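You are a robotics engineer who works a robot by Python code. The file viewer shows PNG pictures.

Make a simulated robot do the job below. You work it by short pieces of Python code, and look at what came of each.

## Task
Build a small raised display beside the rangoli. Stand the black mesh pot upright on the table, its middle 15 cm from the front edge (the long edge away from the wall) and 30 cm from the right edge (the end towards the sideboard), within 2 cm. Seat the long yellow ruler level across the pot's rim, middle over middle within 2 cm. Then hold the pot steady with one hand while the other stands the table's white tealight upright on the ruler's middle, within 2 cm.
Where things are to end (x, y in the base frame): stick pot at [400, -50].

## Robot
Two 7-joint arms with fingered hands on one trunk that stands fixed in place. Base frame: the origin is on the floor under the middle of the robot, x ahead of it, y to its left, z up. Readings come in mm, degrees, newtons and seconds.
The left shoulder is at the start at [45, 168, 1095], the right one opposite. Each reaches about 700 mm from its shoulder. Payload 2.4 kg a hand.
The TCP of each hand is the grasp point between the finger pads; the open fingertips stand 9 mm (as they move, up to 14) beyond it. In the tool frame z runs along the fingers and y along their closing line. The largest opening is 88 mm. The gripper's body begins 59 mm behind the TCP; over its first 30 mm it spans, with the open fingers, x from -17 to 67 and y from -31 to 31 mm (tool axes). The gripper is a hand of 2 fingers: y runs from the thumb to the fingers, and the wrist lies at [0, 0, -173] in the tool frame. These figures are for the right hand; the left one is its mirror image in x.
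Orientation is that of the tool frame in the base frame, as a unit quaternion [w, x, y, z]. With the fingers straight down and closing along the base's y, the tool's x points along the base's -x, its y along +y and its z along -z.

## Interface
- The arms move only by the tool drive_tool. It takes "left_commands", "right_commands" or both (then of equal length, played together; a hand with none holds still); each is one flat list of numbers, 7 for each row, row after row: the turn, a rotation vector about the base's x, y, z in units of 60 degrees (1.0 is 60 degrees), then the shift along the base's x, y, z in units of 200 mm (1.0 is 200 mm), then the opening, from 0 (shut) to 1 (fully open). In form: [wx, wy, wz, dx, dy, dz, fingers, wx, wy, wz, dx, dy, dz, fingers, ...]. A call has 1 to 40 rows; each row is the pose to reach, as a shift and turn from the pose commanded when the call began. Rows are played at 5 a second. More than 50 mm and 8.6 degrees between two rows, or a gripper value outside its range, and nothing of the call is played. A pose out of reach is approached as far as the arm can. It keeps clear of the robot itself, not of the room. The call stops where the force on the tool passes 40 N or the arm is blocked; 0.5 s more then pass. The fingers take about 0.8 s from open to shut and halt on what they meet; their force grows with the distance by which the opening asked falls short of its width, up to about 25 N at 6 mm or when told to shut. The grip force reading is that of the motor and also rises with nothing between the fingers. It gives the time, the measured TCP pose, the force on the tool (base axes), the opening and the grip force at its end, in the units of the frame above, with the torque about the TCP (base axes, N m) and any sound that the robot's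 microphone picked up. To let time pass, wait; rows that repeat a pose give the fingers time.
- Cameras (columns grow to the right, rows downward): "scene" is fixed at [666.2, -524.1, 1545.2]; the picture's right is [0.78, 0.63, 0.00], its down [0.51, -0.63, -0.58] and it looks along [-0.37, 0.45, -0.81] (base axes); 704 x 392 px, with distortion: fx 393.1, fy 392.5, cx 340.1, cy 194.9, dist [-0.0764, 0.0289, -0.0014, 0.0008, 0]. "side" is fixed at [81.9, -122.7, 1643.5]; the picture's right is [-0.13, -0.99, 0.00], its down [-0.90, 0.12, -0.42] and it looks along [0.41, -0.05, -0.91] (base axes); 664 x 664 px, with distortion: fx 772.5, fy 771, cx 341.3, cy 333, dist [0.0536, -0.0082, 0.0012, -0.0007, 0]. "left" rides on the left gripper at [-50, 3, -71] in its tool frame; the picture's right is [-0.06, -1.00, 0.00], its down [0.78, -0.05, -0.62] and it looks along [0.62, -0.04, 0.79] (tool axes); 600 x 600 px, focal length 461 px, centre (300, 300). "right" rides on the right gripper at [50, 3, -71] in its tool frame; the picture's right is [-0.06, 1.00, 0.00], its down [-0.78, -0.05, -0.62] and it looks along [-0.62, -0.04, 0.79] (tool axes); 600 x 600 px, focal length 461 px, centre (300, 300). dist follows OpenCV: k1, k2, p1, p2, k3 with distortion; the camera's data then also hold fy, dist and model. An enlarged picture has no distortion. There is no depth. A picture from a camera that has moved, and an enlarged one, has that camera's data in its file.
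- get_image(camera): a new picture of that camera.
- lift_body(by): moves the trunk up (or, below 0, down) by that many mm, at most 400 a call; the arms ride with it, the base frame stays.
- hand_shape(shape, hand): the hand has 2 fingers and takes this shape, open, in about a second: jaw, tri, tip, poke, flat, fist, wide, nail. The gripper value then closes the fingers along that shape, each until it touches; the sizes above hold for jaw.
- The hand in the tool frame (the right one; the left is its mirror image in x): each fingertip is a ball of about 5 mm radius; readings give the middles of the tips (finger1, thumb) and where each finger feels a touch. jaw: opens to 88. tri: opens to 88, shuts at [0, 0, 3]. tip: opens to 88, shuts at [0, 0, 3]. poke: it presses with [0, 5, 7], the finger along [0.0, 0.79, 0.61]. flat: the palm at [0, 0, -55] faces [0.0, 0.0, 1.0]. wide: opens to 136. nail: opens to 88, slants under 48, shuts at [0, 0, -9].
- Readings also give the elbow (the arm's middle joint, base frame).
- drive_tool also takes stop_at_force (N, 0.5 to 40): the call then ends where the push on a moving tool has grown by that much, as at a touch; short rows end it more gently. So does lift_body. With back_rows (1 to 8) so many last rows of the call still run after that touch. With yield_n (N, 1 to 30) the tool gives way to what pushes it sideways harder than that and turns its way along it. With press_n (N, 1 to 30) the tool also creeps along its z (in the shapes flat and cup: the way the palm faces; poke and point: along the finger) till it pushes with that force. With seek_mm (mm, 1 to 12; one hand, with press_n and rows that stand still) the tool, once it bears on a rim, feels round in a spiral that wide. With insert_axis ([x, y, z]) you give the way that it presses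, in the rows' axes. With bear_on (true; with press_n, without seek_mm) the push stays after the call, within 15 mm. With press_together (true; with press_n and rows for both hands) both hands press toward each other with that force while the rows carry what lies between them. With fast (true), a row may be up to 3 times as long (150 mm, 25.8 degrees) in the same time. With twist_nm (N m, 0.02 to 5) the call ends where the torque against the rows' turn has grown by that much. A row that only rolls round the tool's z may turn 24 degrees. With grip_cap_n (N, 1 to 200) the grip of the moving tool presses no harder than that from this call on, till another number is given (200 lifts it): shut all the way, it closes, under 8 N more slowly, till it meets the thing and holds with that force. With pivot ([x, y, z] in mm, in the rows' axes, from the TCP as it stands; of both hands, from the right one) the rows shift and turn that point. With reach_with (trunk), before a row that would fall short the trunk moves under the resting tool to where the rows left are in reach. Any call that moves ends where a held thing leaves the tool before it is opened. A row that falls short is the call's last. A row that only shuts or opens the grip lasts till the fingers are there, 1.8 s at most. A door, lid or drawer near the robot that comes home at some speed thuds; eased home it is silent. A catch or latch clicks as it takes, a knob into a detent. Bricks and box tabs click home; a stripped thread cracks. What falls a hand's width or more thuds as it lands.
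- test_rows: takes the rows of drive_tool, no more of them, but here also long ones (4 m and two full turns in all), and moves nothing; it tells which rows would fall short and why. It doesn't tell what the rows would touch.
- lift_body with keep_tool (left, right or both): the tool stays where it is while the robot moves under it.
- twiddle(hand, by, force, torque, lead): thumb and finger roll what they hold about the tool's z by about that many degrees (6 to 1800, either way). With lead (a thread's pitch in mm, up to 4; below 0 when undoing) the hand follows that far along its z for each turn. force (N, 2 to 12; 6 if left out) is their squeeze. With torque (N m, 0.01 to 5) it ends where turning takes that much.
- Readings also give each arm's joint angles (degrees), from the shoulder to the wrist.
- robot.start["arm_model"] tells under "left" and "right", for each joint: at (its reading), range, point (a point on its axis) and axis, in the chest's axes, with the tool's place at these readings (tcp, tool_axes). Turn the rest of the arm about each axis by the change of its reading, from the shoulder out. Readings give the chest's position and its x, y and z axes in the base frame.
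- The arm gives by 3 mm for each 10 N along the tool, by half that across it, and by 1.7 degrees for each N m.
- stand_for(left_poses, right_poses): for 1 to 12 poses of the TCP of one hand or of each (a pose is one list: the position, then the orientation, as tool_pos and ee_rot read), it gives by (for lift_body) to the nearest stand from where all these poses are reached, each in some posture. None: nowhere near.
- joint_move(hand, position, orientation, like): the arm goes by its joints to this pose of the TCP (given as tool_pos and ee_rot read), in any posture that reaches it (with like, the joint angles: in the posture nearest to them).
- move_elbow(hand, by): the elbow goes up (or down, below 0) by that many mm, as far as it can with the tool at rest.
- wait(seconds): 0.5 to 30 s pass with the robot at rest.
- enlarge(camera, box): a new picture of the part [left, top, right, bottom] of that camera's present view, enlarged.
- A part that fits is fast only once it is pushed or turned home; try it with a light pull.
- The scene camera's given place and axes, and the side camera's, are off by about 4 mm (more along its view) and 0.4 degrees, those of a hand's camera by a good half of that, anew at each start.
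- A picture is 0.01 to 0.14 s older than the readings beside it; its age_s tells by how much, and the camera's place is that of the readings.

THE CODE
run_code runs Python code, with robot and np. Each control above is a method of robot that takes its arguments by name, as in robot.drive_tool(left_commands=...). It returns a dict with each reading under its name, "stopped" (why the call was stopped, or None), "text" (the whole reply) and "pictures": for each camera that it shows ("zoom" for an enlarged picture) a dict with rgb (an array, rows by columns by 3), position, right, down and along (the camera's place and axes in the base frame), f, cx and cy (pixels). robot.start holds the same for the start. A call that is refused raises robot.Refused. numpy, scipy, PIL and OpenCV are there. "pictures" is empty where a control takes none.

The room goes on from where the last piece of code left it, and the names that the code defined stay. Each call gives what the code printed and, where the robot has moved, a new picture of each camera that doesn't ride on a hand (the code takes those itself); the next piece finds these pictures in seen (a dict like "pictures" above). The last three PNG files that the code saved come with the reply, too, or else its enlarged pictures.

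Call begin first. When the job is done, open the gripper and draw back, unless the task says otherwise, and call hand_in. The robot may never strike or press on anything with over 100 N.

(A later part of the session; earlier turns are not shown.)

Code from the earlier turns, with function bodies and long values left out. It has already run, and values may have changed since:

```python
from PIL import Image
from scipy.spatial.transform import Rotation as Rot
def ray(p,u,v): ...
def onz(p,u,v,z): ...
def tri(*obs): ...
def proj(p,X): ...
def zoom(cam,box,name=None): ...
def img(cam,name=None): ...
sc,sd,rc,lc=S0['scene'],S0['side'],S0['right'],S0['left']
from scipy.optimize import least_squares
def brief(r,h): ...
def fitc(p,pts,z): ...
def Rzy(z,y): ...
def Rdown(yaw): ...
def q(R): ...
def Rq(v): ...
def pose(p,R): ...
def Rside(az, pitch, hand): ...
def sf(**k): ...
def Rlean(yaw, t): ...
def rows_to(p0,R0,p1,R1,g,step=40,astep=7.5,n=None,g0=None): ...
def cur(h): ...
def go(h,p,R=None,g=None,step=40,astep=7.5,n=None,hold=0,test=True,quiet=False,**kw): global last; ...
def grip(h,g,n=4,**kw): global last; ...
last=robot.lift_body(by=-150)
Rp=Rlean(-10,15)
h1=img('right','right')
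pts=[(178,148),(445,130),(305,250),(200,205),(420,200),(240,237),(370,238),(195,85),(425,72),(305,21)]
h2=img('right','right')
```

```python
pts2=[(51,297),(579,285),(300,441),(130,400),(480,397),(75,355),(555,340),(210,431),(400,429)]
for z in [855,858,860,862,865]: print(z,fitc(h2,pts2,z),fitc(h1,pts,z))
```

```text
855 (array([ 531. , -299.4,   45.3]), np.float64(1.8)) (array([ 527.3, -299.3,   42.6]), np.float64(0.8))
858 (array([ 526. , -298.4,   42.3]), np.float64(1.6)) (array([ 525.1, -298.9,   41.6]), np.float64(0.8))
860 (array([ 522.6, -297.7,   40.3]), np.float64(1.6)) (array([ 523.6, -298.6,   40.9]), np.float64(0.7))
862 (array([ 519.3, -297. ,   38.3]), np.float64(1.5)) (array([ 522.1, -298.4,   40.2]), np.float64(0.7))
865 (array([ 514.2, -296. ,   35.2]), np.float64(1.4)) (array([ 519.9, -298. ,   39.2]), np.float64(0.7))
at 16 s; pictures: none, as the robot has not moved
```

```python
go('right',[523,-298.8,843],Rp,g=0.72,n=3)
r=grip('right',0.45,n=8,grip_cap_n=10)
print(r['text'])
h3=img('right','right')
zoom('scene',[300,240,420,345],'z1');
```

```text
right pos [522.2, -299.2, 843.5] q [0.133, 0.088, 0.987, -0.012] F [0.8, 0.1, 0.0] M [0.02, 0.02, -0.03] open 99.0 gf 0.1 tips [[0.7, 53.5, 1.2], [-0.2, -53.6, 0.4]] stopped None
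   joints [132.0, 52.9, -121.0, 82.6, 99.1, -73.6, -53.9] elbow [236.2, -370.1, 1019.4] {}
right pos [522.0, -299.1, 843.5] q [0.134, 0.088, 0.987, -0.011] F [-0.3, 0.2, 0.6] M [0.06, -0.01, 0.0] open 75.2 gf 10.6 tips [[0.4, 42.6, 3.4], [-0.5, -42.5, 2.9]] stopped None
   joints [132.0, 53.0, -120.9, 82.6, 99.2, -73.6, -54.0] elbow [234.2, -368.9, 1020.3] {'right_touch': [[-1.0, 40.0, 3.9], [-1.2, -39.7, 3.4]]}
t: 19.6
left_tool_pos: [339.0, 231.9, 960.9]
left_ee_rot: [0.086, 0.087, 0.992, -0.007]
left_ft_force: [0.5, -0.7, -0.1]
left_mean force: [-0.04, 0.1, -0.14]
left_moment: [-0.01, 0.0, 0.01]
left_opening: 87.8
left_gripper_force: 0.1
left_shape: jaw
left_fingertips: [[0.0, 48.7, 2.7], [-0.1, -49.5, 3.0]]
left_joint angles: [119.0, 67.3, -63.4, 119.5, -68.7, 115.5, -41.6]
left_elbow: [189.2, 407.8, 989.0]
right_tool_pos: [522.0, -299.1, 843.5]
right_ee_rot: [0.134, 0.088, 0.987, -0.011]
right_ft_force: [-0.3, 0.2, 0.6]
right_mean force: [-0.06, 0.1, 0.45]
right_moment: [0.06, -0.01, 0.0]
right_opening: 75.2
right_gripper_force: 10.6
right_shape: wide
right_fingertips: [[0.4, 42.6, 3.4], [-0.5, -42.5, 2.9]]
right_touch: [[-1.0, 40.0, 3.9], [-1.2, -39.7, 3.4]]
right_joint angles: [132.0, 53.0, -120.9, 82.6, 99.2, -73.6, -54.0]
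right_elbow: [234.2, -368.9, 1020.3]
right joints allow a turn about the tool's z of: [230.0, -110.0]
trunk travel left (down, up): [-175.0, 675.0]
chest position: [56.0, 0.1, 944.2]
chest axes: [[0.9776, 0.0, -0.2105], [0.0, 1.0, 0.0], [0.2105, 0.0, 0.9776]]
at 20 s; pictures: scene, side, right.png, z1.png
```

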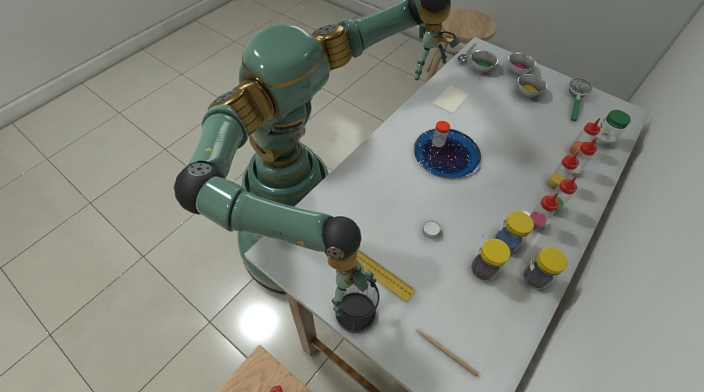

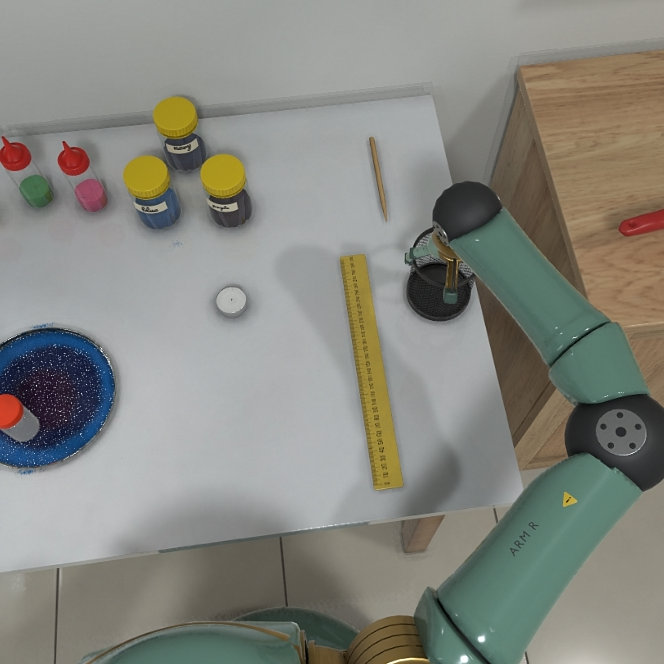

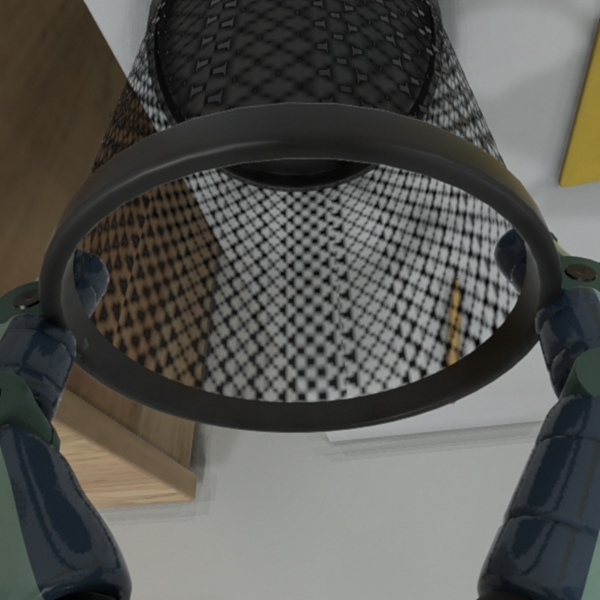

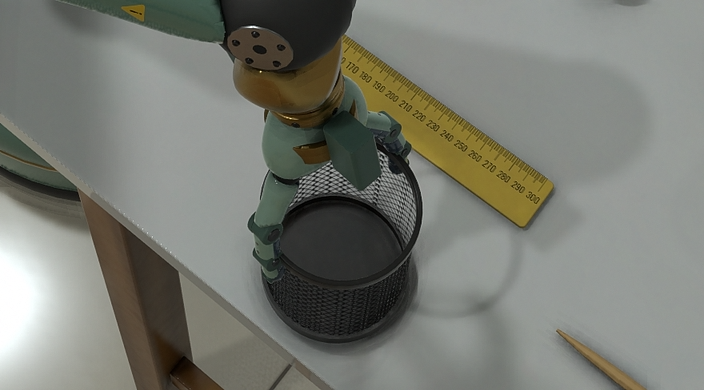

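```python
go('right',[520,-295,885],Rp,step=8,hold=3)
print(last['right_mean force'])
h4=img('right','right')
zoom('scene',[300,240,420,345],'z1');
```

```text
right pos [520.3, -293.3, 886.6] q [0.127, 0.086, 0.988, -0.01] F [0.3, 0.8, -1.0] M [0.03, -0.02, -0.03] open 75.1 gf 9.8 tips [[-0.1, 41.7, 3.5], [-0.5, -42.5, 2.9]] stopped None
   joints [135.4, 51.5, -118.0, 80.0, 101.7, -80.5, -55.7] elbow [234.6, -367.1, 1033.5] {'right_touch': [[-1.1, 40.3, 3.4], [-1.2, -40.2, 2.5]]}
[-0.31, 0.24, -0.85]
at 22 s; pictures: scene, side, right.png, z1.png
```

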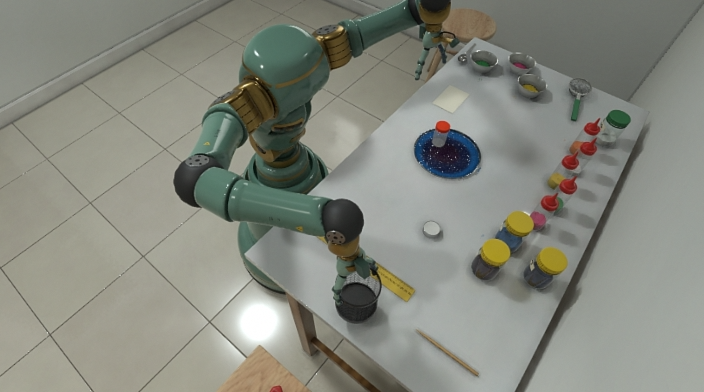

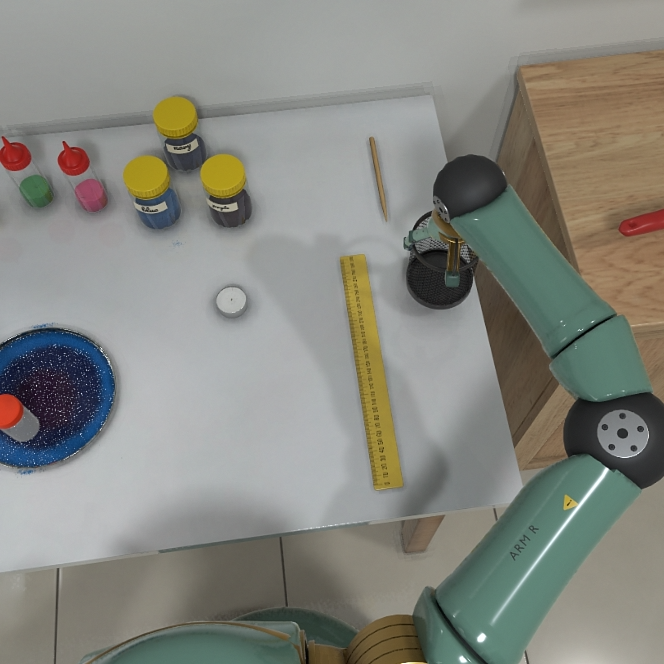

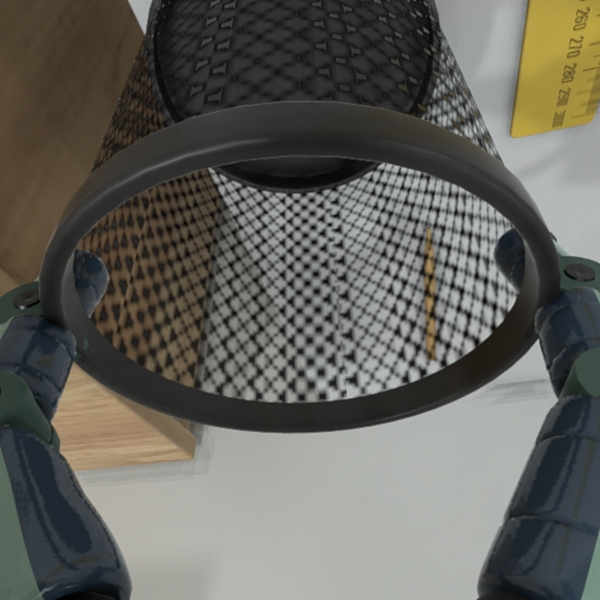

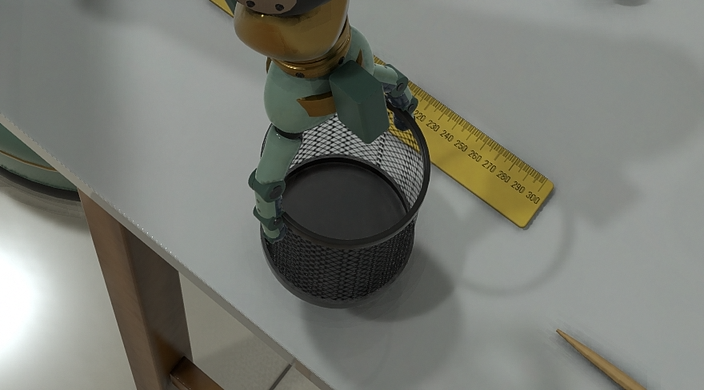

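```python
Rp2=Rlean(10,15.3)
go('right',[399,-50,885],Rp2,step=20,hold=2)
go('right',[399,-50,852],Rp2,step=10,hold=2)
h5=img('right','right')
```

```text
right pos [420.8, -92.4, 885.1] q [0.132, -0.055, 0.99, 0.004] F [-0.1, 0.4, 0.1] M [0.04, 0.0, 0.05] open 56.3 gf 0.1 tips [[0.5, 34.7, 3.9], [-0.1, -36.0, 2.5]] stopped stopped in row 13 (right hand): the held thing left the tool; the commanded pose is now the measured one
   joints [140.4, 38.9, -112.3, 114.5, 104.1, -75.2, -25.9] elbow [253.3, -318.8, 1076.8] {}
right pos [397.8, -50.3, 852.7] q [0.133, -0.086, 0.987, 0.01] F [-0.4, 0.5, 0.4] M [-0.02, 0.01, 0.01] open 59.1 gf 0.1 tips [[0.2, 36.1, 3.1], [-0.1, -36.0, 2.5]] stopped None
   joints [137.6, 32.4, -112.6, 120.0, 100.0, -69.6, -17.2] elbow [273.7, -291.1, 1077.0] {}
at 27 s; pictures: scene, side, right.png
```

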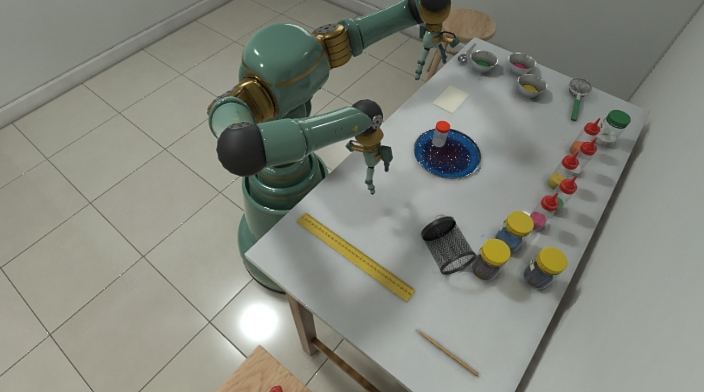

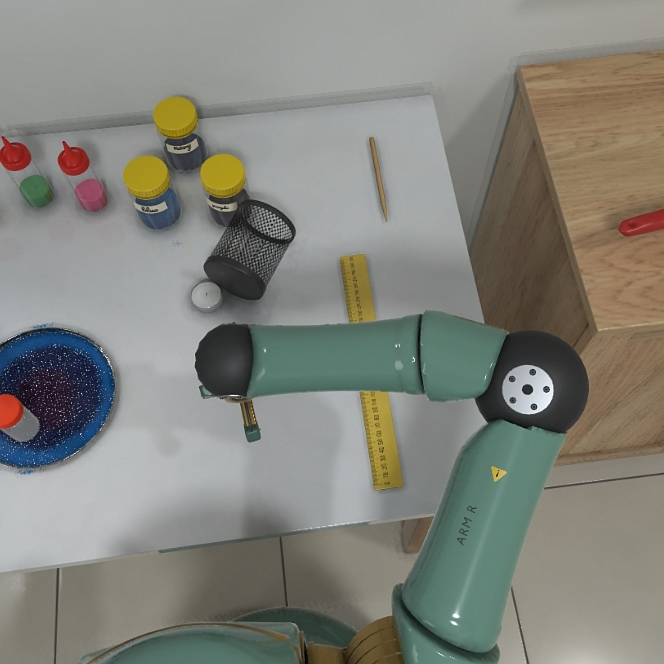

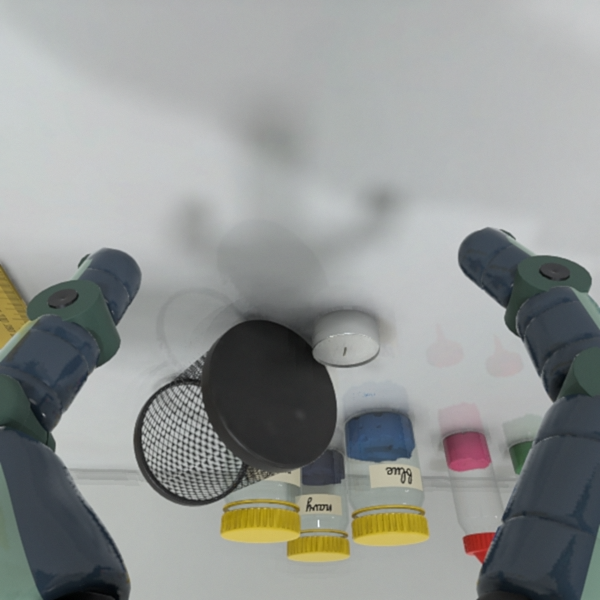

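```python
a1=zoom('side',[160,140,330,330],'z1')
a2=zoom('scene',[400,195,540,295],'z2')
r=robot.wait(seconds=2);last=r
a3=zoom('side',[160,140,330,330],'z3')
print(np.abs(a1['rgb'].astype(int)-a3['rgb']).mean())
```

```text
0.9489093421880292
at 29 s; pictures: scene, side, z1.png, z2.png, z3.png
```

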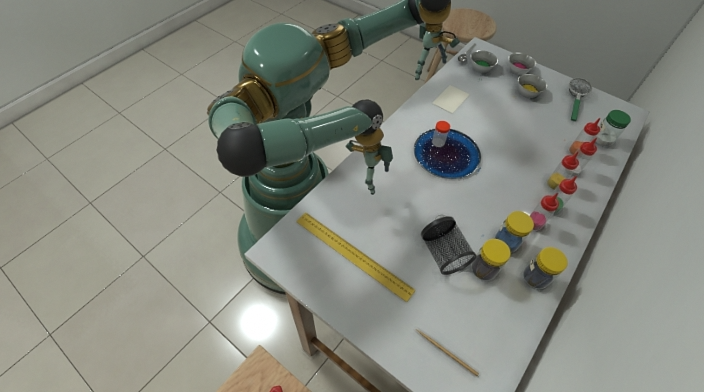

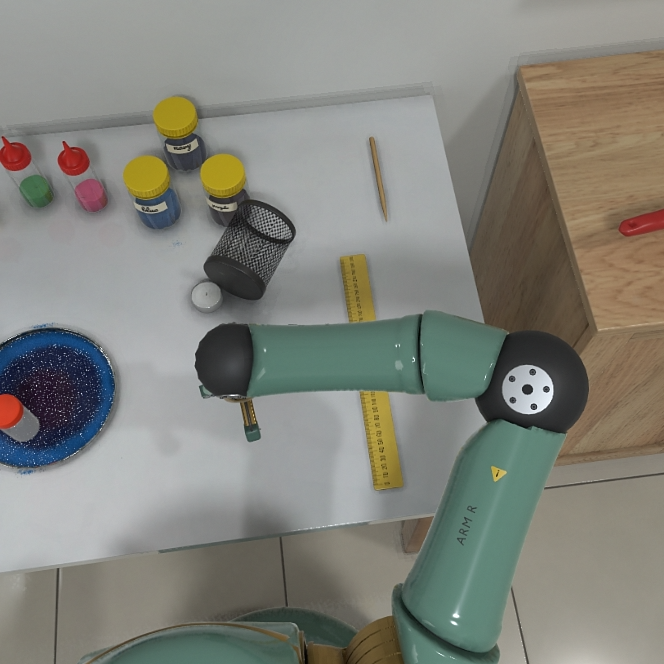

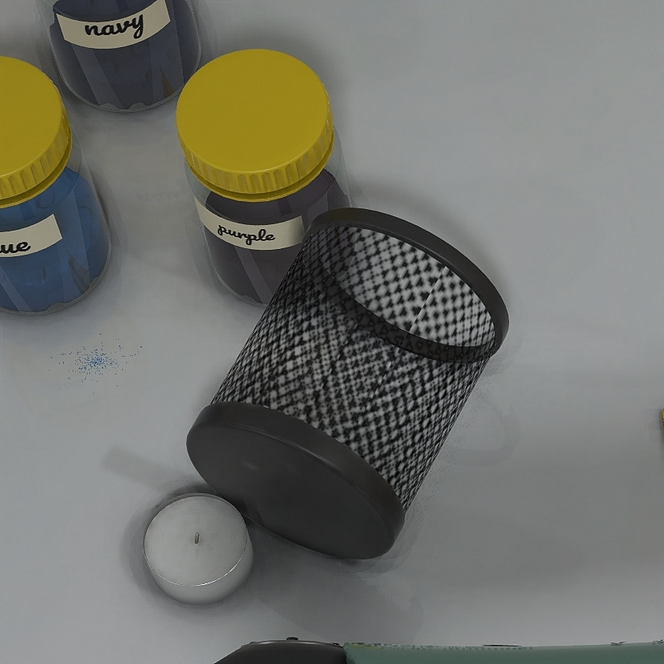

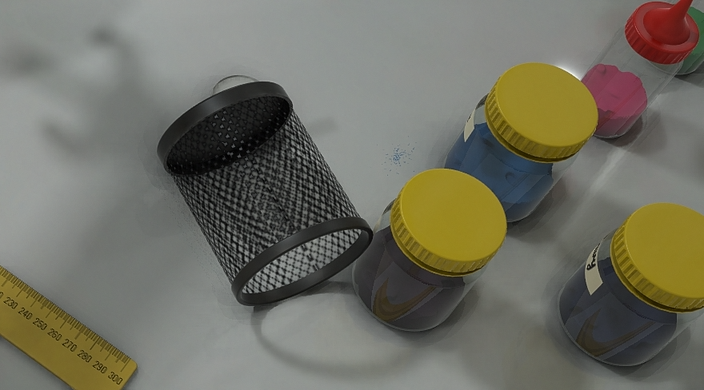

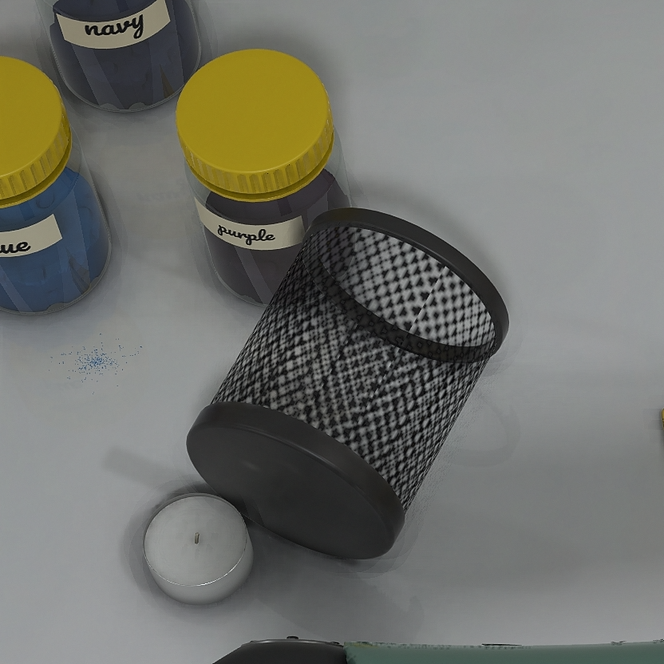

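```python
print('base c',tri((a1,297,489),(a2,223,128),(h5,268,394)))
print('mouth c',tri((a1,403,286),(a2,303,264),(h5,195,440)))
print('tea',tri((a1,197,541),(h5,345,353)),onz(a1,197,541,780))
print('purple lid',tri((a1,255,110),(a2,453,214)))
print('blue lid',tri((sd,146,174),(a2,545,104)))
print(onz(a1,297,489,806),onz(a1,403,286,806))
from PIL import ImageDraw
def draw(p,curves,name):
    im=Image.fromarray(p['rgb']).copy();d=ImageDraw.Draw(im)
    for C in curves:
        uv=proj(p,C)
        for u,v in uv: d.ellipse([u-1,v-1,u+1,v+1],fill=(255,0,0))
    im.save(name+'.png')
def circ(c,ax,r,n=60):
    ax=np.array(ax,float);ax/=np.linalg.norm(ax);u=np.cross(ax,[0.3,0.1,0.9] if abs(ax[2])<0.9 else [1,0,0]);u/=np.linalg.norm(u);v=np.cross(ax,u)
    t=np.linspace(0,2*np.pi,n)[:,None];return np.array(c)+r*(np.cos(t)*u+np.sin(t)*v)
B=onz(a1,297,489,806);M=onz(a1,403,286,806);ax=(M-B)/np.linalg.norm(M-B);M=B+ax*95
print(B,M,np.degrees(np.arctan2(ax[1],ax[0])))
for p,n in[(a1,'z1'),(a2,'z2'),(h5,'z3')]: draw(p,[circ(B,ax,41),circ(M,ax,41)],n)
```

```text
base c (array([553.7, -48.6, 804.5]), [2.7, 2.0, 0.8])
mouth c (array([632.7, -92.9, 802.5]), [2.2, 0.5, 1.8])
tea (array([547.1,  -9.3, 782.1]), [2.6, 2.6]) [548.79055993 -11.59195523 780.        ]
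purple lid (array([680.3, -50. , 854. ]), [1.4, 1.4])
blue lid (array([689.3,  44.5, 852.2]), [1.3, 1.3])
[550.91475778 -51.00178662 806.        ] [630.17883968 -95.29152018 806.        ]
[550.91475778 -51.00178662 806.        ] [633.84657186 -97.34090847 806.        ] -29.194786659625812
at 29 s; pictures: z1.png, z2.png, z3.png
```

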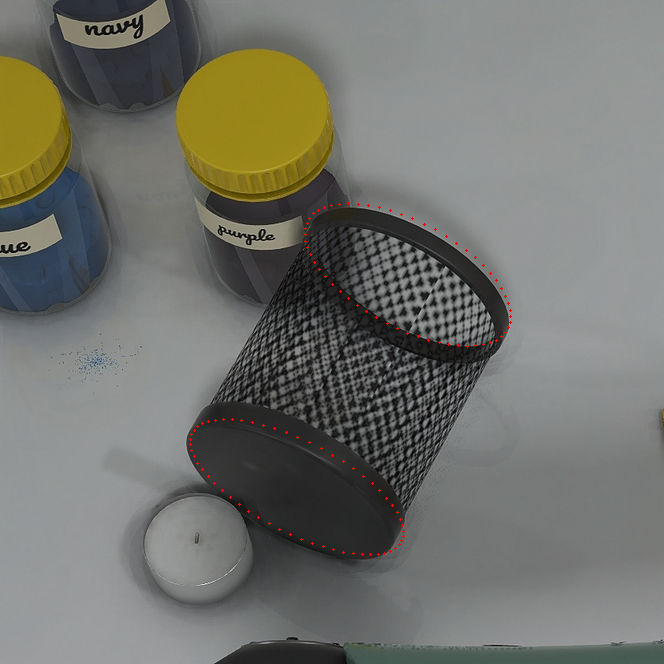

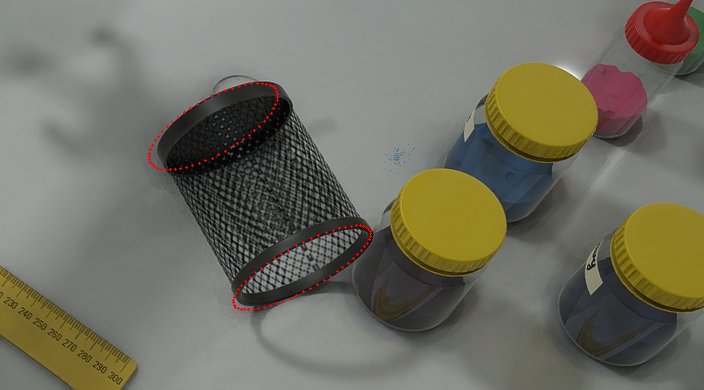

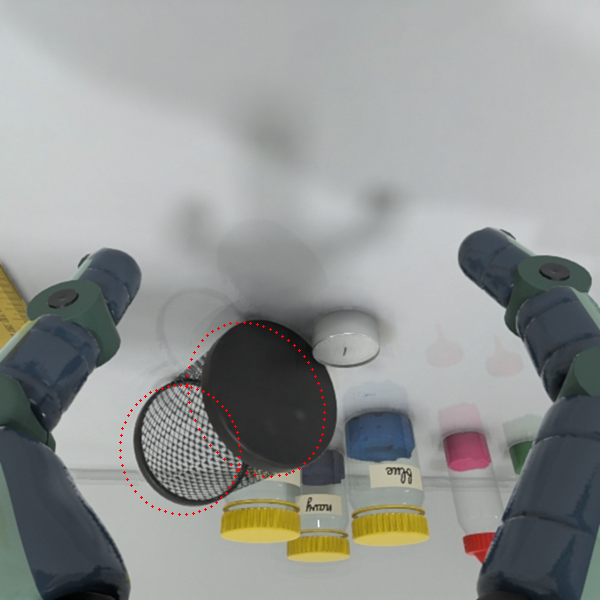

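```python
AM=robot.start['arm_model']
def fk(h,j,chest=None):
    m=AM[h];R=np.eye(3);t=np.zeros(3);pts=[]
    for a0,a,p,ax in zip(m['at'],j,m['point'],m['axis']):
        p=np.array(p);ax=np.array(ax)/np.linalg.norm(ax)
        pts.append(R@p+t)
        Ri=Rot.from_rotvec(ax*np.radians(a-a0)).as_matrix()
        t=R@(p-Ri@p)+t;R=R@Ri
    cp,ca=chest if chest else (np.array(last['chest position']),np.array(last['chest axes']).T)
    P=cp+ca@(R@np.array(m['tcp'])+t);RR=ca@R@np.array(m['tool_axes']).T
    return P,Rot.from_matrix(RR),[cp+ca@p for p in pts]
P,R,pts_=fk('right',last['right_joint angles']);print(P,q(R),last['right_tool_pos'],last['right_ee_rot'],np.round(pts_))
def ik(h,p,R,j0,chest=None,w=0.02):
    rg=np.array(AM[h]['range']);j0=np.clip(j0,rg[:,0]+1,rg[:,1]-1)
    def f(j):
        P,RR,_=fk(h,j,chest);return np.r_[P-p,3*(RR*R.inv()).as_rotvec(degrees=True),w*(j-j0)]
    s=least_squares(f,j0,bounds=(rg[:,0],rg[:,1]),max_nfev=60)
    return s.x.round(0),round(float(np.linalg.norm(s.fun[:6])),1)
B=np.array([553,-47,805.]);az=np.radians(-29);ax=np.array([np.cos(az),np.sin(az),0]);lat=np.array([-ax[1],ax[0],0])
def Rg(lean,roll,flip):
    R=Rot.from_rotvec(ax*np.radians(roll))*Rlean(-29,lean)
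    return R*Rot.from_euler('z',180,degrees=True) if flip else R
for s in [45,55]:
 for lean,roll in [(0,10),(0,20),(5,15),(10,15),(15,10)]:
  for flip in [0,1]:
    R=Rg(lean,roll,flip);T=B+ax*s+R.apply([0,0,6])
    j0=np.array(last['right_joint angles']);j0[3]=50;j0[6]=-160 if flip else -30
    print(s,lean,roll,flip,R.apply([0,0,1]).round(2),ik('right',T,R,j0))
```

```text
[394.82137257 -48.76435588 857.13176786] [np.float64(0.13555232644417173), np.float64(-0.08628310430924843), np.float64(0.9869785915666108), np.float64(0.007352040228494628)] [398.0, -50.5, 852.7] [0.133, -0.086, 0.987, 0.01] [[  71. -101.  946.]
 [  71. -165.  946.]
 [ 127. -209.  986.]
 [ 274. -289. 1079.]
 [ 315. -215. 1069.]
 [ 349.  -55. 1024.]
 [ 363.  -53.  971.]]
45 0 10 0 [ 0.08  0.15 -0.98] (array([ 109.,    8., -107.,   35.,  113.,  -79.,  -36.]), 0.0)
45 0 10 1 [ 0.08  0.15 -0.98] (array([ 114.,   23., -108.,   76.,   90.,  -64., -172.]), 68.3)
45 0 20 0 [ 0.17  0.3  -0.94] (array([ 110.,   17., -106.,   49.,  116.,  -68.,  -34.]), 0.0)
45 0 20 1 [ 0.17  0.3  -0.94] (array([ 115.,   27., -110.,   81.,   90.,  -54., -172.]), 61.9)
45 5 15 0 [ 0.2   0.18 -0.96] (array([ 112.,   16., -110.,   51.,  111.,  -68.,  -28.]), 0.0)
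45 5 15 1 [ 0.2   0.18 -0.96] (array([ 117.,   23., -114.,   79.,   90.,  -56., -172.]), 54.4)
45 10 15 0 [ 0.28  0.14 -0.95] (array([ 114.,   17., -112.,   58.,  107.,  -63.,  -22.]), 0.0)
45 10 15 1 [ 0.28  0.14 -0.95] (array([ 120.,   22., -119.,   79.,   90.,  -53., -172.]), 43.6)
45 15 10 0 [ 0.31  0.02 -0.95] (array([ 116.,   15., -116.,   59.,  102.,  -65.,  -17.]), 0.0)
45 15 10 1 [ 0.31  0.02 -0.95] (array([ 122.,   18., -123.,   77.,   90.,  -56., -172.]), 37.5)
55 0 10 0 [ 0.08  0.15 -0.98] (array([ 107.,    3., -105.,   23.,  113.,  -82.,  -43.]), 0.1)
55 0 10 1 [ 0.08  0.15 -0.98] (array([ 115.,   22., -110.,   75.,   90.,  -63., -172.]), 72.6)
55 0 20 0 [ 0.17  0.3  -0.94] (array([ 109.,   15., -105.,   43.,  116.,  -70.,  -37.]), 0.0)
55 0 20 1 [ 0.17  0.3  -0.94] (array([ 115.,   26., -112.,   79.,   90.,  -52., -172.]), 66.1)
55 5 15 0 [ 0.2   0.18 -0.96] (array([ 111.,   14., -109.,   46.,  112.,  -69.,  -32.]), 0.0)
55 5 15 1 [ 0.2   0.18 -0.96] (array([ 118.,   23., -116.,   78.,   90.,  -55., -172.]), 58.6)
55 10 15 0 [ 0.28  0.14 -0.95] (array([ 113.,   16., -112.,   54.,  107.,  -64.,  -25.]), 0.0)
55 10 15 1 [ 0.28  0.14 -0.95] (array([ 120.,   21., -120.,   77.,   90.,  -52., -172.]), 47.7)
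55 15 10 0 [ 0.31  0.02 -0.95] (array([ 115.,   14., -115.,   55.,  103.,  -65.,  -20.]), 0.0)
55 15 10 1 [ 0.31  0.02 -0.95] (array([ 122.,   17., -124.,   76.,   90.,  -54., -172.]), 41.6)
at 29 s; pictures: none, as the robot has not moved
```

```python
def simpath(h,way,j,chest=None,n=8,verbose=True):
    for (p0,R0),(p1,R1) in zip(way[:-1],way[1:]):
        w=(R1*R0.inv()).as_rotvec();em=0
        for i in range(1,n+1):
            p=np.array(p0)+(np.array(p1)-p0)*i/n;R=Rot.from_rotvec(w*i/n)*R0
            j,e=ik(h,p,R,j,chest);em=max(em,e)
        if verbose:
            pts=fk(h,j,chest)[2];print('  ',np.round(p1),j,em,'elbow',pts[3].round(0),'wrist',pts[5].round(0))
    return j
R=Rg(0,18,1);T=B+ax*55+R.apply([0,0,6])
j,e=ik('right',T,R,np.array([109,15,-105,43,116,-70,143.]));print(j,e)
for azf in [20,45,70,90]:
    print(azf)
    simpath('right',[(T,R),(T+[-30,-20,60],R),([450,-80,880],Rside(azf,45,'right')),([420,-50,870],Rside(azf,0,'right')),([400,-50,822],Rside(azf,0,'right'))],j)
```

```text
[ 109.   13. -105.   40.  116.  -72.  142.] 0.0
20
   [572. -92. 859.] [ 118.   24. -105.   58.  116.  -75.  150.] 0 elbow [ 321. -251. 1011.] wrist [ 546. -140. 1023.]
   [450 -80 880] [ 133.   49. -112.  129.   64.  -58.  161.] 0 elbow [ 245. -353. 1039.] wrist [ 336. -122. 1002.]
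   [420 -50 870] [ 68.  50. -79. 144. -22. -70. 172.] 7.4 elbow [ 236. -355.  843.] wrist [ 260. -106.  865.]
   [400 -50 822] [ 54.  51. -78. 144. -36. -67. 172.] 4.5 elbow [ 204. -359.  809.] wrist [ 237. -110.  823.]
45
   [572. -92. 859.] [ 118.   24. -105.   58.  116.  -75.  150.] 0 elbow [ 321. -251. 1011.] wrist [ 546. -140. 1023.]
   [450 -80 880] [ 125.   57. -105.  123.   85.  -46.  117.] 0 elbow [ 230. -378. 1007.] wrist [ 363. -165. 1000.]
   [420 -50 870] [ 62.  64. -66. 138. -13. -25. 172.] 0 elbow [ 187. -398.  865.] wrist [ 297. -172.  871.]
   [400 -50 822] [ 41.  62. -57. 137. -26. -22. 172.] 0 elbow [ 156. -394.  825.] wrist [ 278. -174.  819.]
70
   [572. -92. 859.] [ 118.   24. -105.   58.  116.  -75.  150.] 0 elbow [ 321. -251. 1011.] wrist [ 546. -140. 1023.]
   [450 -80 880] [112.  57. -90. 110. 113. -53.  69.] 0 elbow [ 239. -377.  977.] wrist [ 408. -194. 1007.]
   [420 -50 870] [ 58.  62. -55. 121. 145. -18.  16.] 0 elbow [ 188. -394.  856.] wrist [ 362. -213.  870.]
   [400 -50 822] [ 43.  61. -49. 122. 147. -19.   5.] 0 elbow [ 164. -392.  828.] wrist [ 341. -214.  822.]
90
   [572. -92. 859.] [ 118.   24. -105.   58.  116.  -75.  150.] 0 elbow [ 321. -251. 1011.] wrist [ 546. -140. 1023.]
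   [450 -80 880] [104.  52. -82.  97. 125. -68.  42.] 0 elbow [ 259. -362.  957.] wrist [ 451. -206.  999.]
   [420 -50 870] [ 69.  56. -63. 105. 159. -46.   5.] 0 elbow [ 222. -376.  864.] wrist [ 419. -221.  871.]
   [400 -50 822] [ 60.  57. -63. 106. 160. -46.  -4.] 0 elbow [ 205. -379.  844.] wrist [ 400. -223.  819.]
at 29 s; pictures: none, as the robot has not moved
```

```python
go('right',[440,-110,930],Rlean(0,5),g=0.6,step=30)
go('right',[450,-115,935],Rlean(-100,0))
go('right',[470,-120,935],Rlean(-205,0))
RG=Rg(0,18,1);zG=RG.apply([0,0,1]);TG=B+ax*52+zG*6
go('right',TG-zG*100,RG,g=0.8,step=25,hold=2)
h6=img('right','right')
draw(h6,[circ(B,ax,41),circ(B+ax*94,ax,41)],'z3')
```

```text
right pos [439.9, -110.8, 930.4] q [0.044, -0.001, 0.999, 0.005] F [0.2, -0.3, -0.5] M [0.01, -0.02, -0.02] open 81.7 gf 0.0 tips [[-0.2, 46.4, 3.6], [0.3, -46.9, 3.2]] stopped None
   joints [141.4, 35.3, -110.4, 95.9, 117.5, -87.8, -35.0] elbow [258.9, -302.5, 1083.5] {}
right pos [450.9, -115.3, 934.7] q [-0.001, 0.766, 0.643, -0.005] F [-0.1, 0.5, 0.5] M [0.01, -0.02, 0.02] open 81.7 gf 0.1 tips [[-0.2, 46.4, 3.6], [0.3, -46.9, 3.2]] stopped None
   joints [147.3, 28.4, -123.2, 86.7, 129.3, -86.8, 55.1] elbow [256.9, -276.8, 1111.0] {}
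right pos [469.8, -119.2, 933.5] q [0.0, 0.976, -0.217, -0.001] F [0.1, -0.1, 0.2] M [-0.02, 0.01, 0.02] open 81.7 gf 0.2 tips [[-0.2, 46.4, 3.6], [0.3, -46.9, 3.2]] stopped None
   joints [145.1, 26.6, -124.0, 80.8, 129.0, -87.0, 156.5] elbow [262.6, -268.4, 1105.1] {}
right pos [586.2, -96.7, 897.1] q [-0.151, 0.957, -0.246, 0.041] F [-0.1, -0.4, 0.7] M [0.01, 0.02, -0.02] open 108.3 gf 0.1 tips [[-0.8, 60.5, -3.1], [0.0, -59.3, -2.7]] stopped None
   joints [126.3, 17.0, -118.1, 46.1, 131.4, -77.8, 141.9] elbow [319.7, -224.3, 1043.2] {}
at 38 s; pictures: scene, side, right.png, z3.png
```

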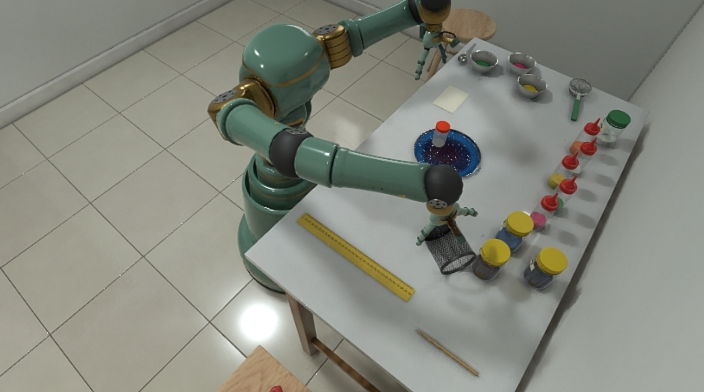

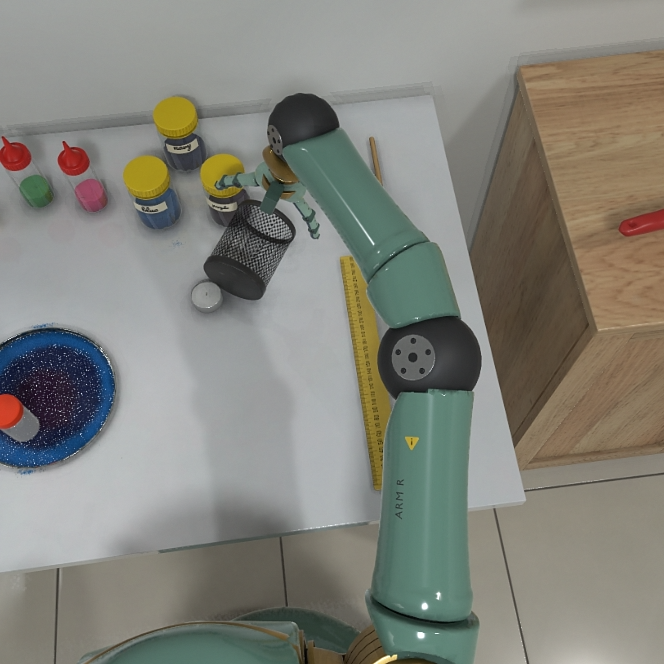

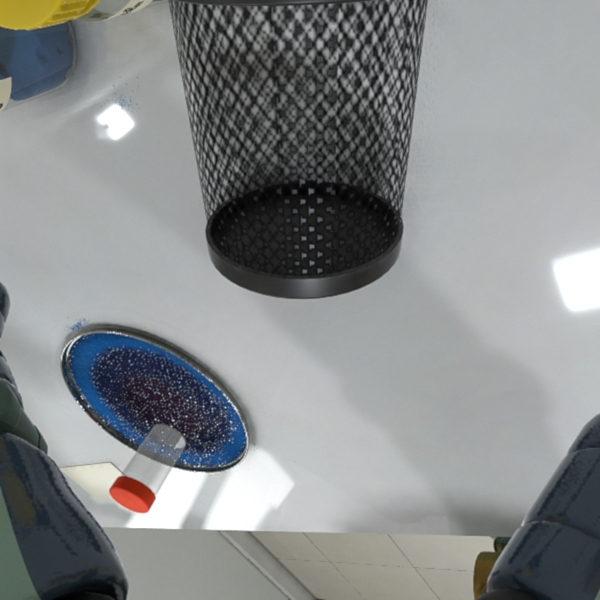

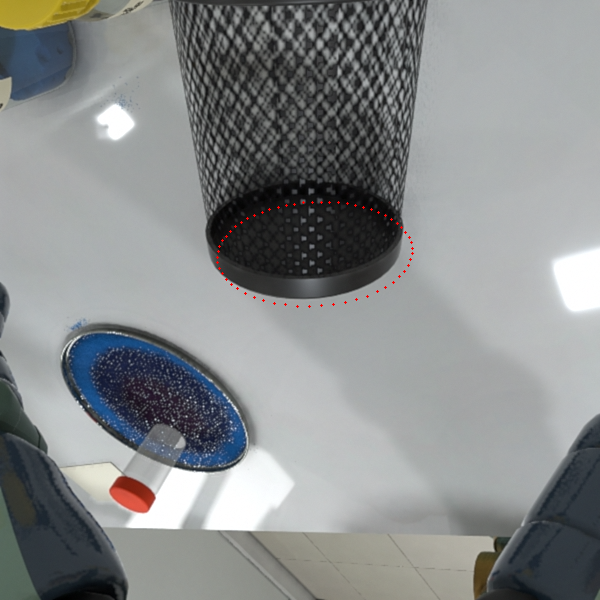

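```python
def res(a):
    Bc=np.array([a[0],a[1],a[2]]);axx=np.array([np.cos(np.radians(a[3])),np.sin(np.radians(a[3])),0]);out=[]
    for p,P in [(h6,[(305,298),(240,285),(370,283),(212,260),(398,256)]),(h5,[(255,320),(336,410),(285,471),(202,375),(215,425),(310,345)])]:
        for u,v in P:
            o,d=ray(p,u,v);X=o+d*((Bc-o)@axx)/(d@axx);out.append(np.linalg.norm(X-Bc)-a[4])
    for u,v in [(171,5),(205,210),(426,5),(403,205)]:
        o,d=ray(h6,u,v);n=np.cross(d,axx);n/=np.linalg.norm(n);out.append(abs((o-Bc)@n)-a[5])
    return out
s=least_squares(res,[553,-47,805,-29,41,39.5]);print(s.x.round(1),s.fun.round(1))
```

```text
[556.5 -43.7 800.8 -30.   42.2  39.8] [ 0.7 -0.   0.  -0.4 -1.5 -0.6 -0.4 -0.4  0.9  0.7  1.  -0.7  0.7  0.3
 -0.3]
at 38 s; pictures: none, as the robot has not moved
```

```python
s=least_squares(lambda a:res([*a,41,39.3]),[553,-47,805,-29]);print(s.x.round(1),s.fun.round(1))
B=s.x[:3].copy();azd=s.x[3];az=np.radians(azd);ax=np.array([np.cos(az),np.sin(az),0])
def Rg(lean,roll,flip):
    R=Rot.from_rotvec(ax*np.radians(roll))*Rlean(azd,lean)
    return R*Rot.from_euler('z',180,degrees=True) if flip else R
RG=Rg(0,18,1);zG=RG.apply([0,0,1]);TG=B+ax*51+zG*6
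go('right',TG-zG*55,RG,step=15,hold=2)
go('right',TG-zG*20,RG,step=8,stop_at_force=3)
h7=img('right','right');zoom('side',[160,130,350,330],'z1');zoom('scene',[390,180,540,295],'z2');
```

```text
[555.2 -43.8 801.3 -29.3] [ 0.1 -0.2 -0.3  0.8 -1.2  0.5  0.2  0.6  1.6  1.4  1.8 -0.8  1.3  1.1
 -0.2]
right pos [590.4, -82.8, 847.0] q [-0.15, 0.956, -0.25, 0.04] F [0.5, -0.1, 1.1] M [0.0, 0.0, -0.01] open 108.3 gf 0.0 tips [[-0.8, 60.5, -3.1], [0.0, -59.3, -2.7]] stopped None
   joints [121.7, 15.8, -122.0, 48.9, 132.4, -69.6, 143.0] elbow [325.2, -219.5, 1024.6] {}
right pos [598.9, -73.0, 813.8] q [-0.15, 0.956, -0.25, 0.04] F [-0.1, 0.1, 0.2] M [0.0, -0.02, 0.0] open 108.3 gf 0.1 tips [[-0.8, 60.5, -3.1], [0.0, -59.3, -2.7]] stopped None
   joints [116.8, 13.2, -121.3, 45.4, 131.1, -67.1, 142.3] elbow [331.9, -207.4, 1005.4] {}
at 42 s; pictures: scene, side, right.png, z1.png, z2.png
```

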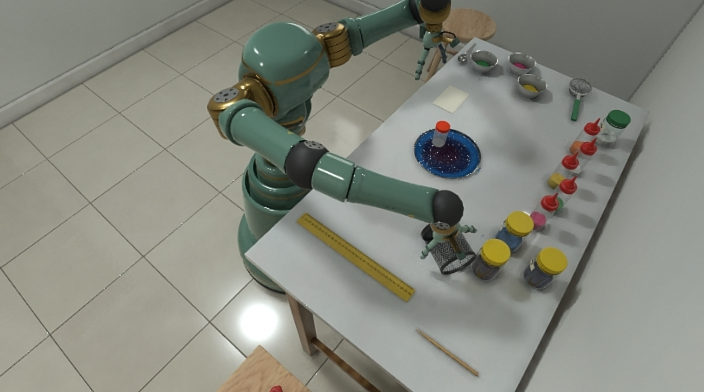

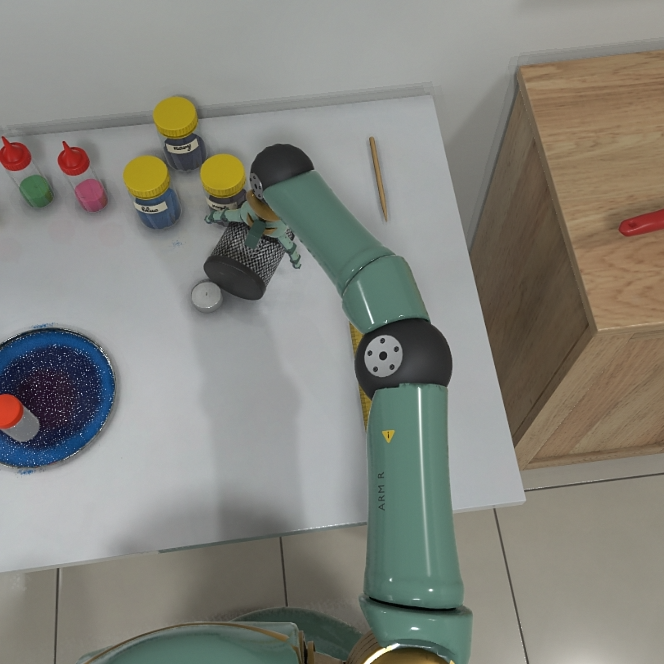

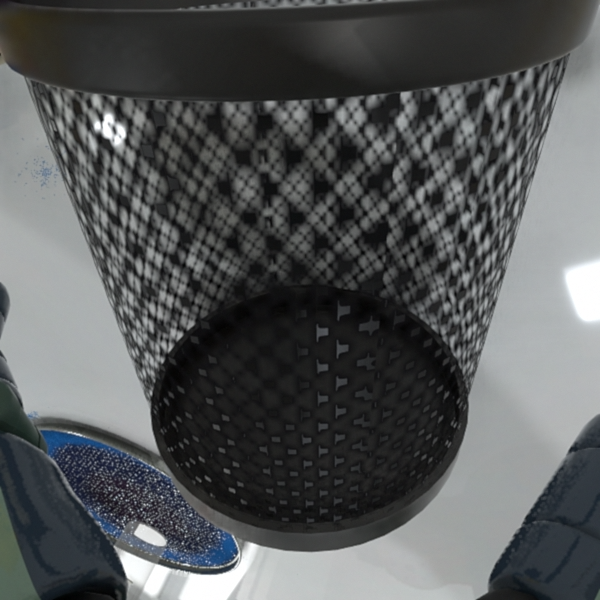

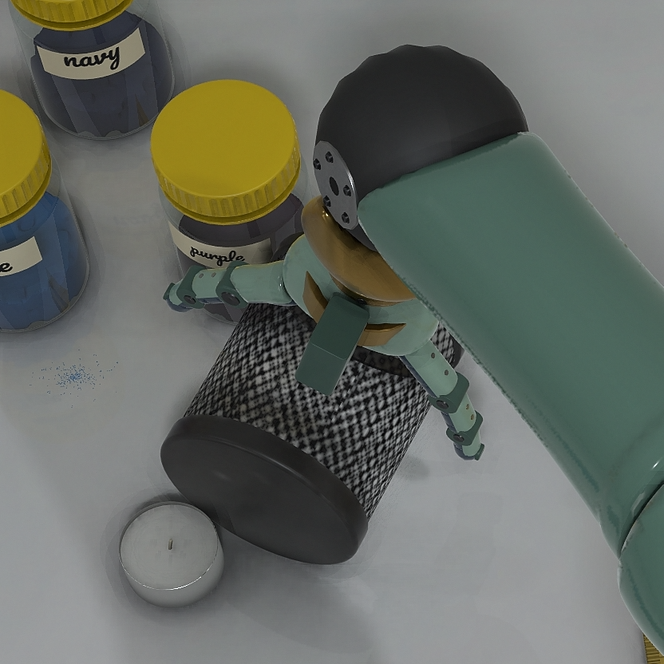

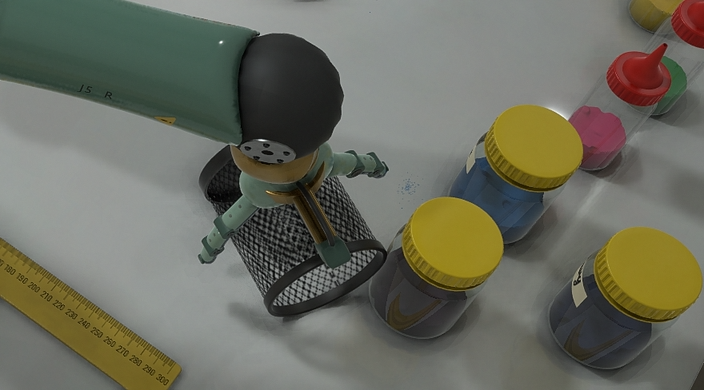

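```python
def res7(a):
    Bc=np.array(a[:3]);axx=np.array([np.cos(np.radians(a[3])),np.sin(np.radians(a[3])),0]);out=[]
    for p,P in [(h7,[(320,551),(240,540),(400,527),(445,495)]),(h6,[(305,298),(240,285),(370,283),(212,260),(398,256)])]:
        for u,v in P:
            o,d=ray(p,u,v);X=o+d*((Bc-o)@axx)/(d@axx);out.append(np.linalg.norm(X-Bc)-41)
    for p,P in [(h7,[(28,85),(150,390),(571,60),(471,385)]),(h6,[(171,5),(205,210),(426,5),(403,205)])]:
      for u,v in P:
        o,d=ray(p,u,v);n=np.cross(d,axx);n/=np.linalg.norm(n);out.append(abs((o-Bc)@n)-a[4])
    return out
s=least_squares(res7,[*B,azd,39.3]);print(s.x.round(1),s.fun.round(1))
p0,R0=cur('right');print('base in tool',R0.inv().apply(s.x[:3]-p0))
zo=zoom('scene',[170,90,330,230])
T0=np.array([347.4,-349.5,1108.9])
for u,v in [(366,213),(366,176),(322,140)]:
    o,d=ray(zo,u,v);X=o+d*(T0[1]-o[1])/d[1];print(Rdown(0).inv().apply(X-T0).round(0))
```

```text
[556.5 -43.8 802.3 -30.8  39.2] [-0.3  0.1 -0.2  1.1  0.3 -0.  -0.2  0.  -0.7  0.1 -1.1  0.5 -0.1  0.2
  0.7 -0.3  0. ]
base in tool [-51.32439726  -0.96710422  12.29203605]
[-39.   0. -63.]
[-47.   0. -93.]
[-21.   0. -98.]
at 42 s; pictures: 106_zoom.png
```

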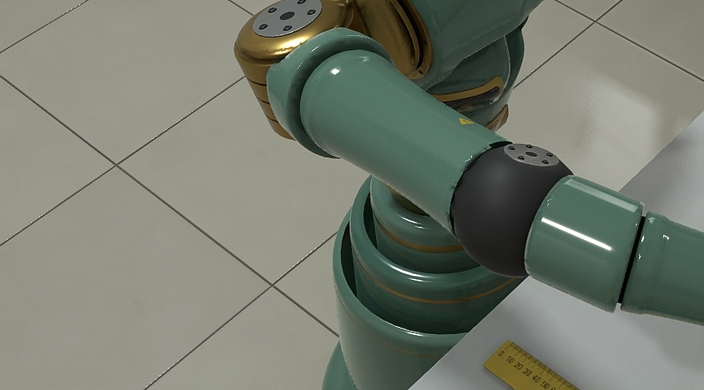

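```python
B=s.x[:3].copy();azd=-30.5;az=np.radians(azd);ax=np.array([np.cos(az),np.sin(az),0])
RG=Rg(0,17,1);zG=RG.apply([0,0,1]);TG=B+ax*57+zG*7
go('right',TG-zG*15,RG,g=0.77,step=5)
go('right',TG,RG,step=4,stop_at_force=2.5)
zoom('side',[160,130,350,330],'z1');zoom('scene',[390,180,540,295],'z2');h8=img('right','right')
```

```text
right pos [605.2, -72.3, 810.7] q [-0.145, 0.954, -0.26, 0.038] F [0.0, 0.0, 0.4] M [-0.01, -0.01, -0.01] open 101.8 gf 0.1 tips [[-0.3, 56.8, -1.0], [0.4, -56.4, -1.1]] stopped None
   joints [115.1, 11.0, -121.0, 40.0, 131.4, -69.0, 141.2] elbow [334.8, -194.6, 996.2] {}
right pos [606.8, -72.0, 794.8] q [-0.143, 0.954, -0.261, 0.041] F [0.1, -0.5, 0.7] M [0.02, 0.01, -0.02] open 104.3 gf 0.0 tips [[-0.4, 57.6, -1.0], [0.5, -58.1, -2.3]] stopped None
   joints [113.3, 10.7, -121.1, 39.8, 130.4, -67.4, 141.1] elbow [338.2, -194.7, 989.1] {}
at 44 s; pictures: scene, side, z1.png, z2.png, right.png
```

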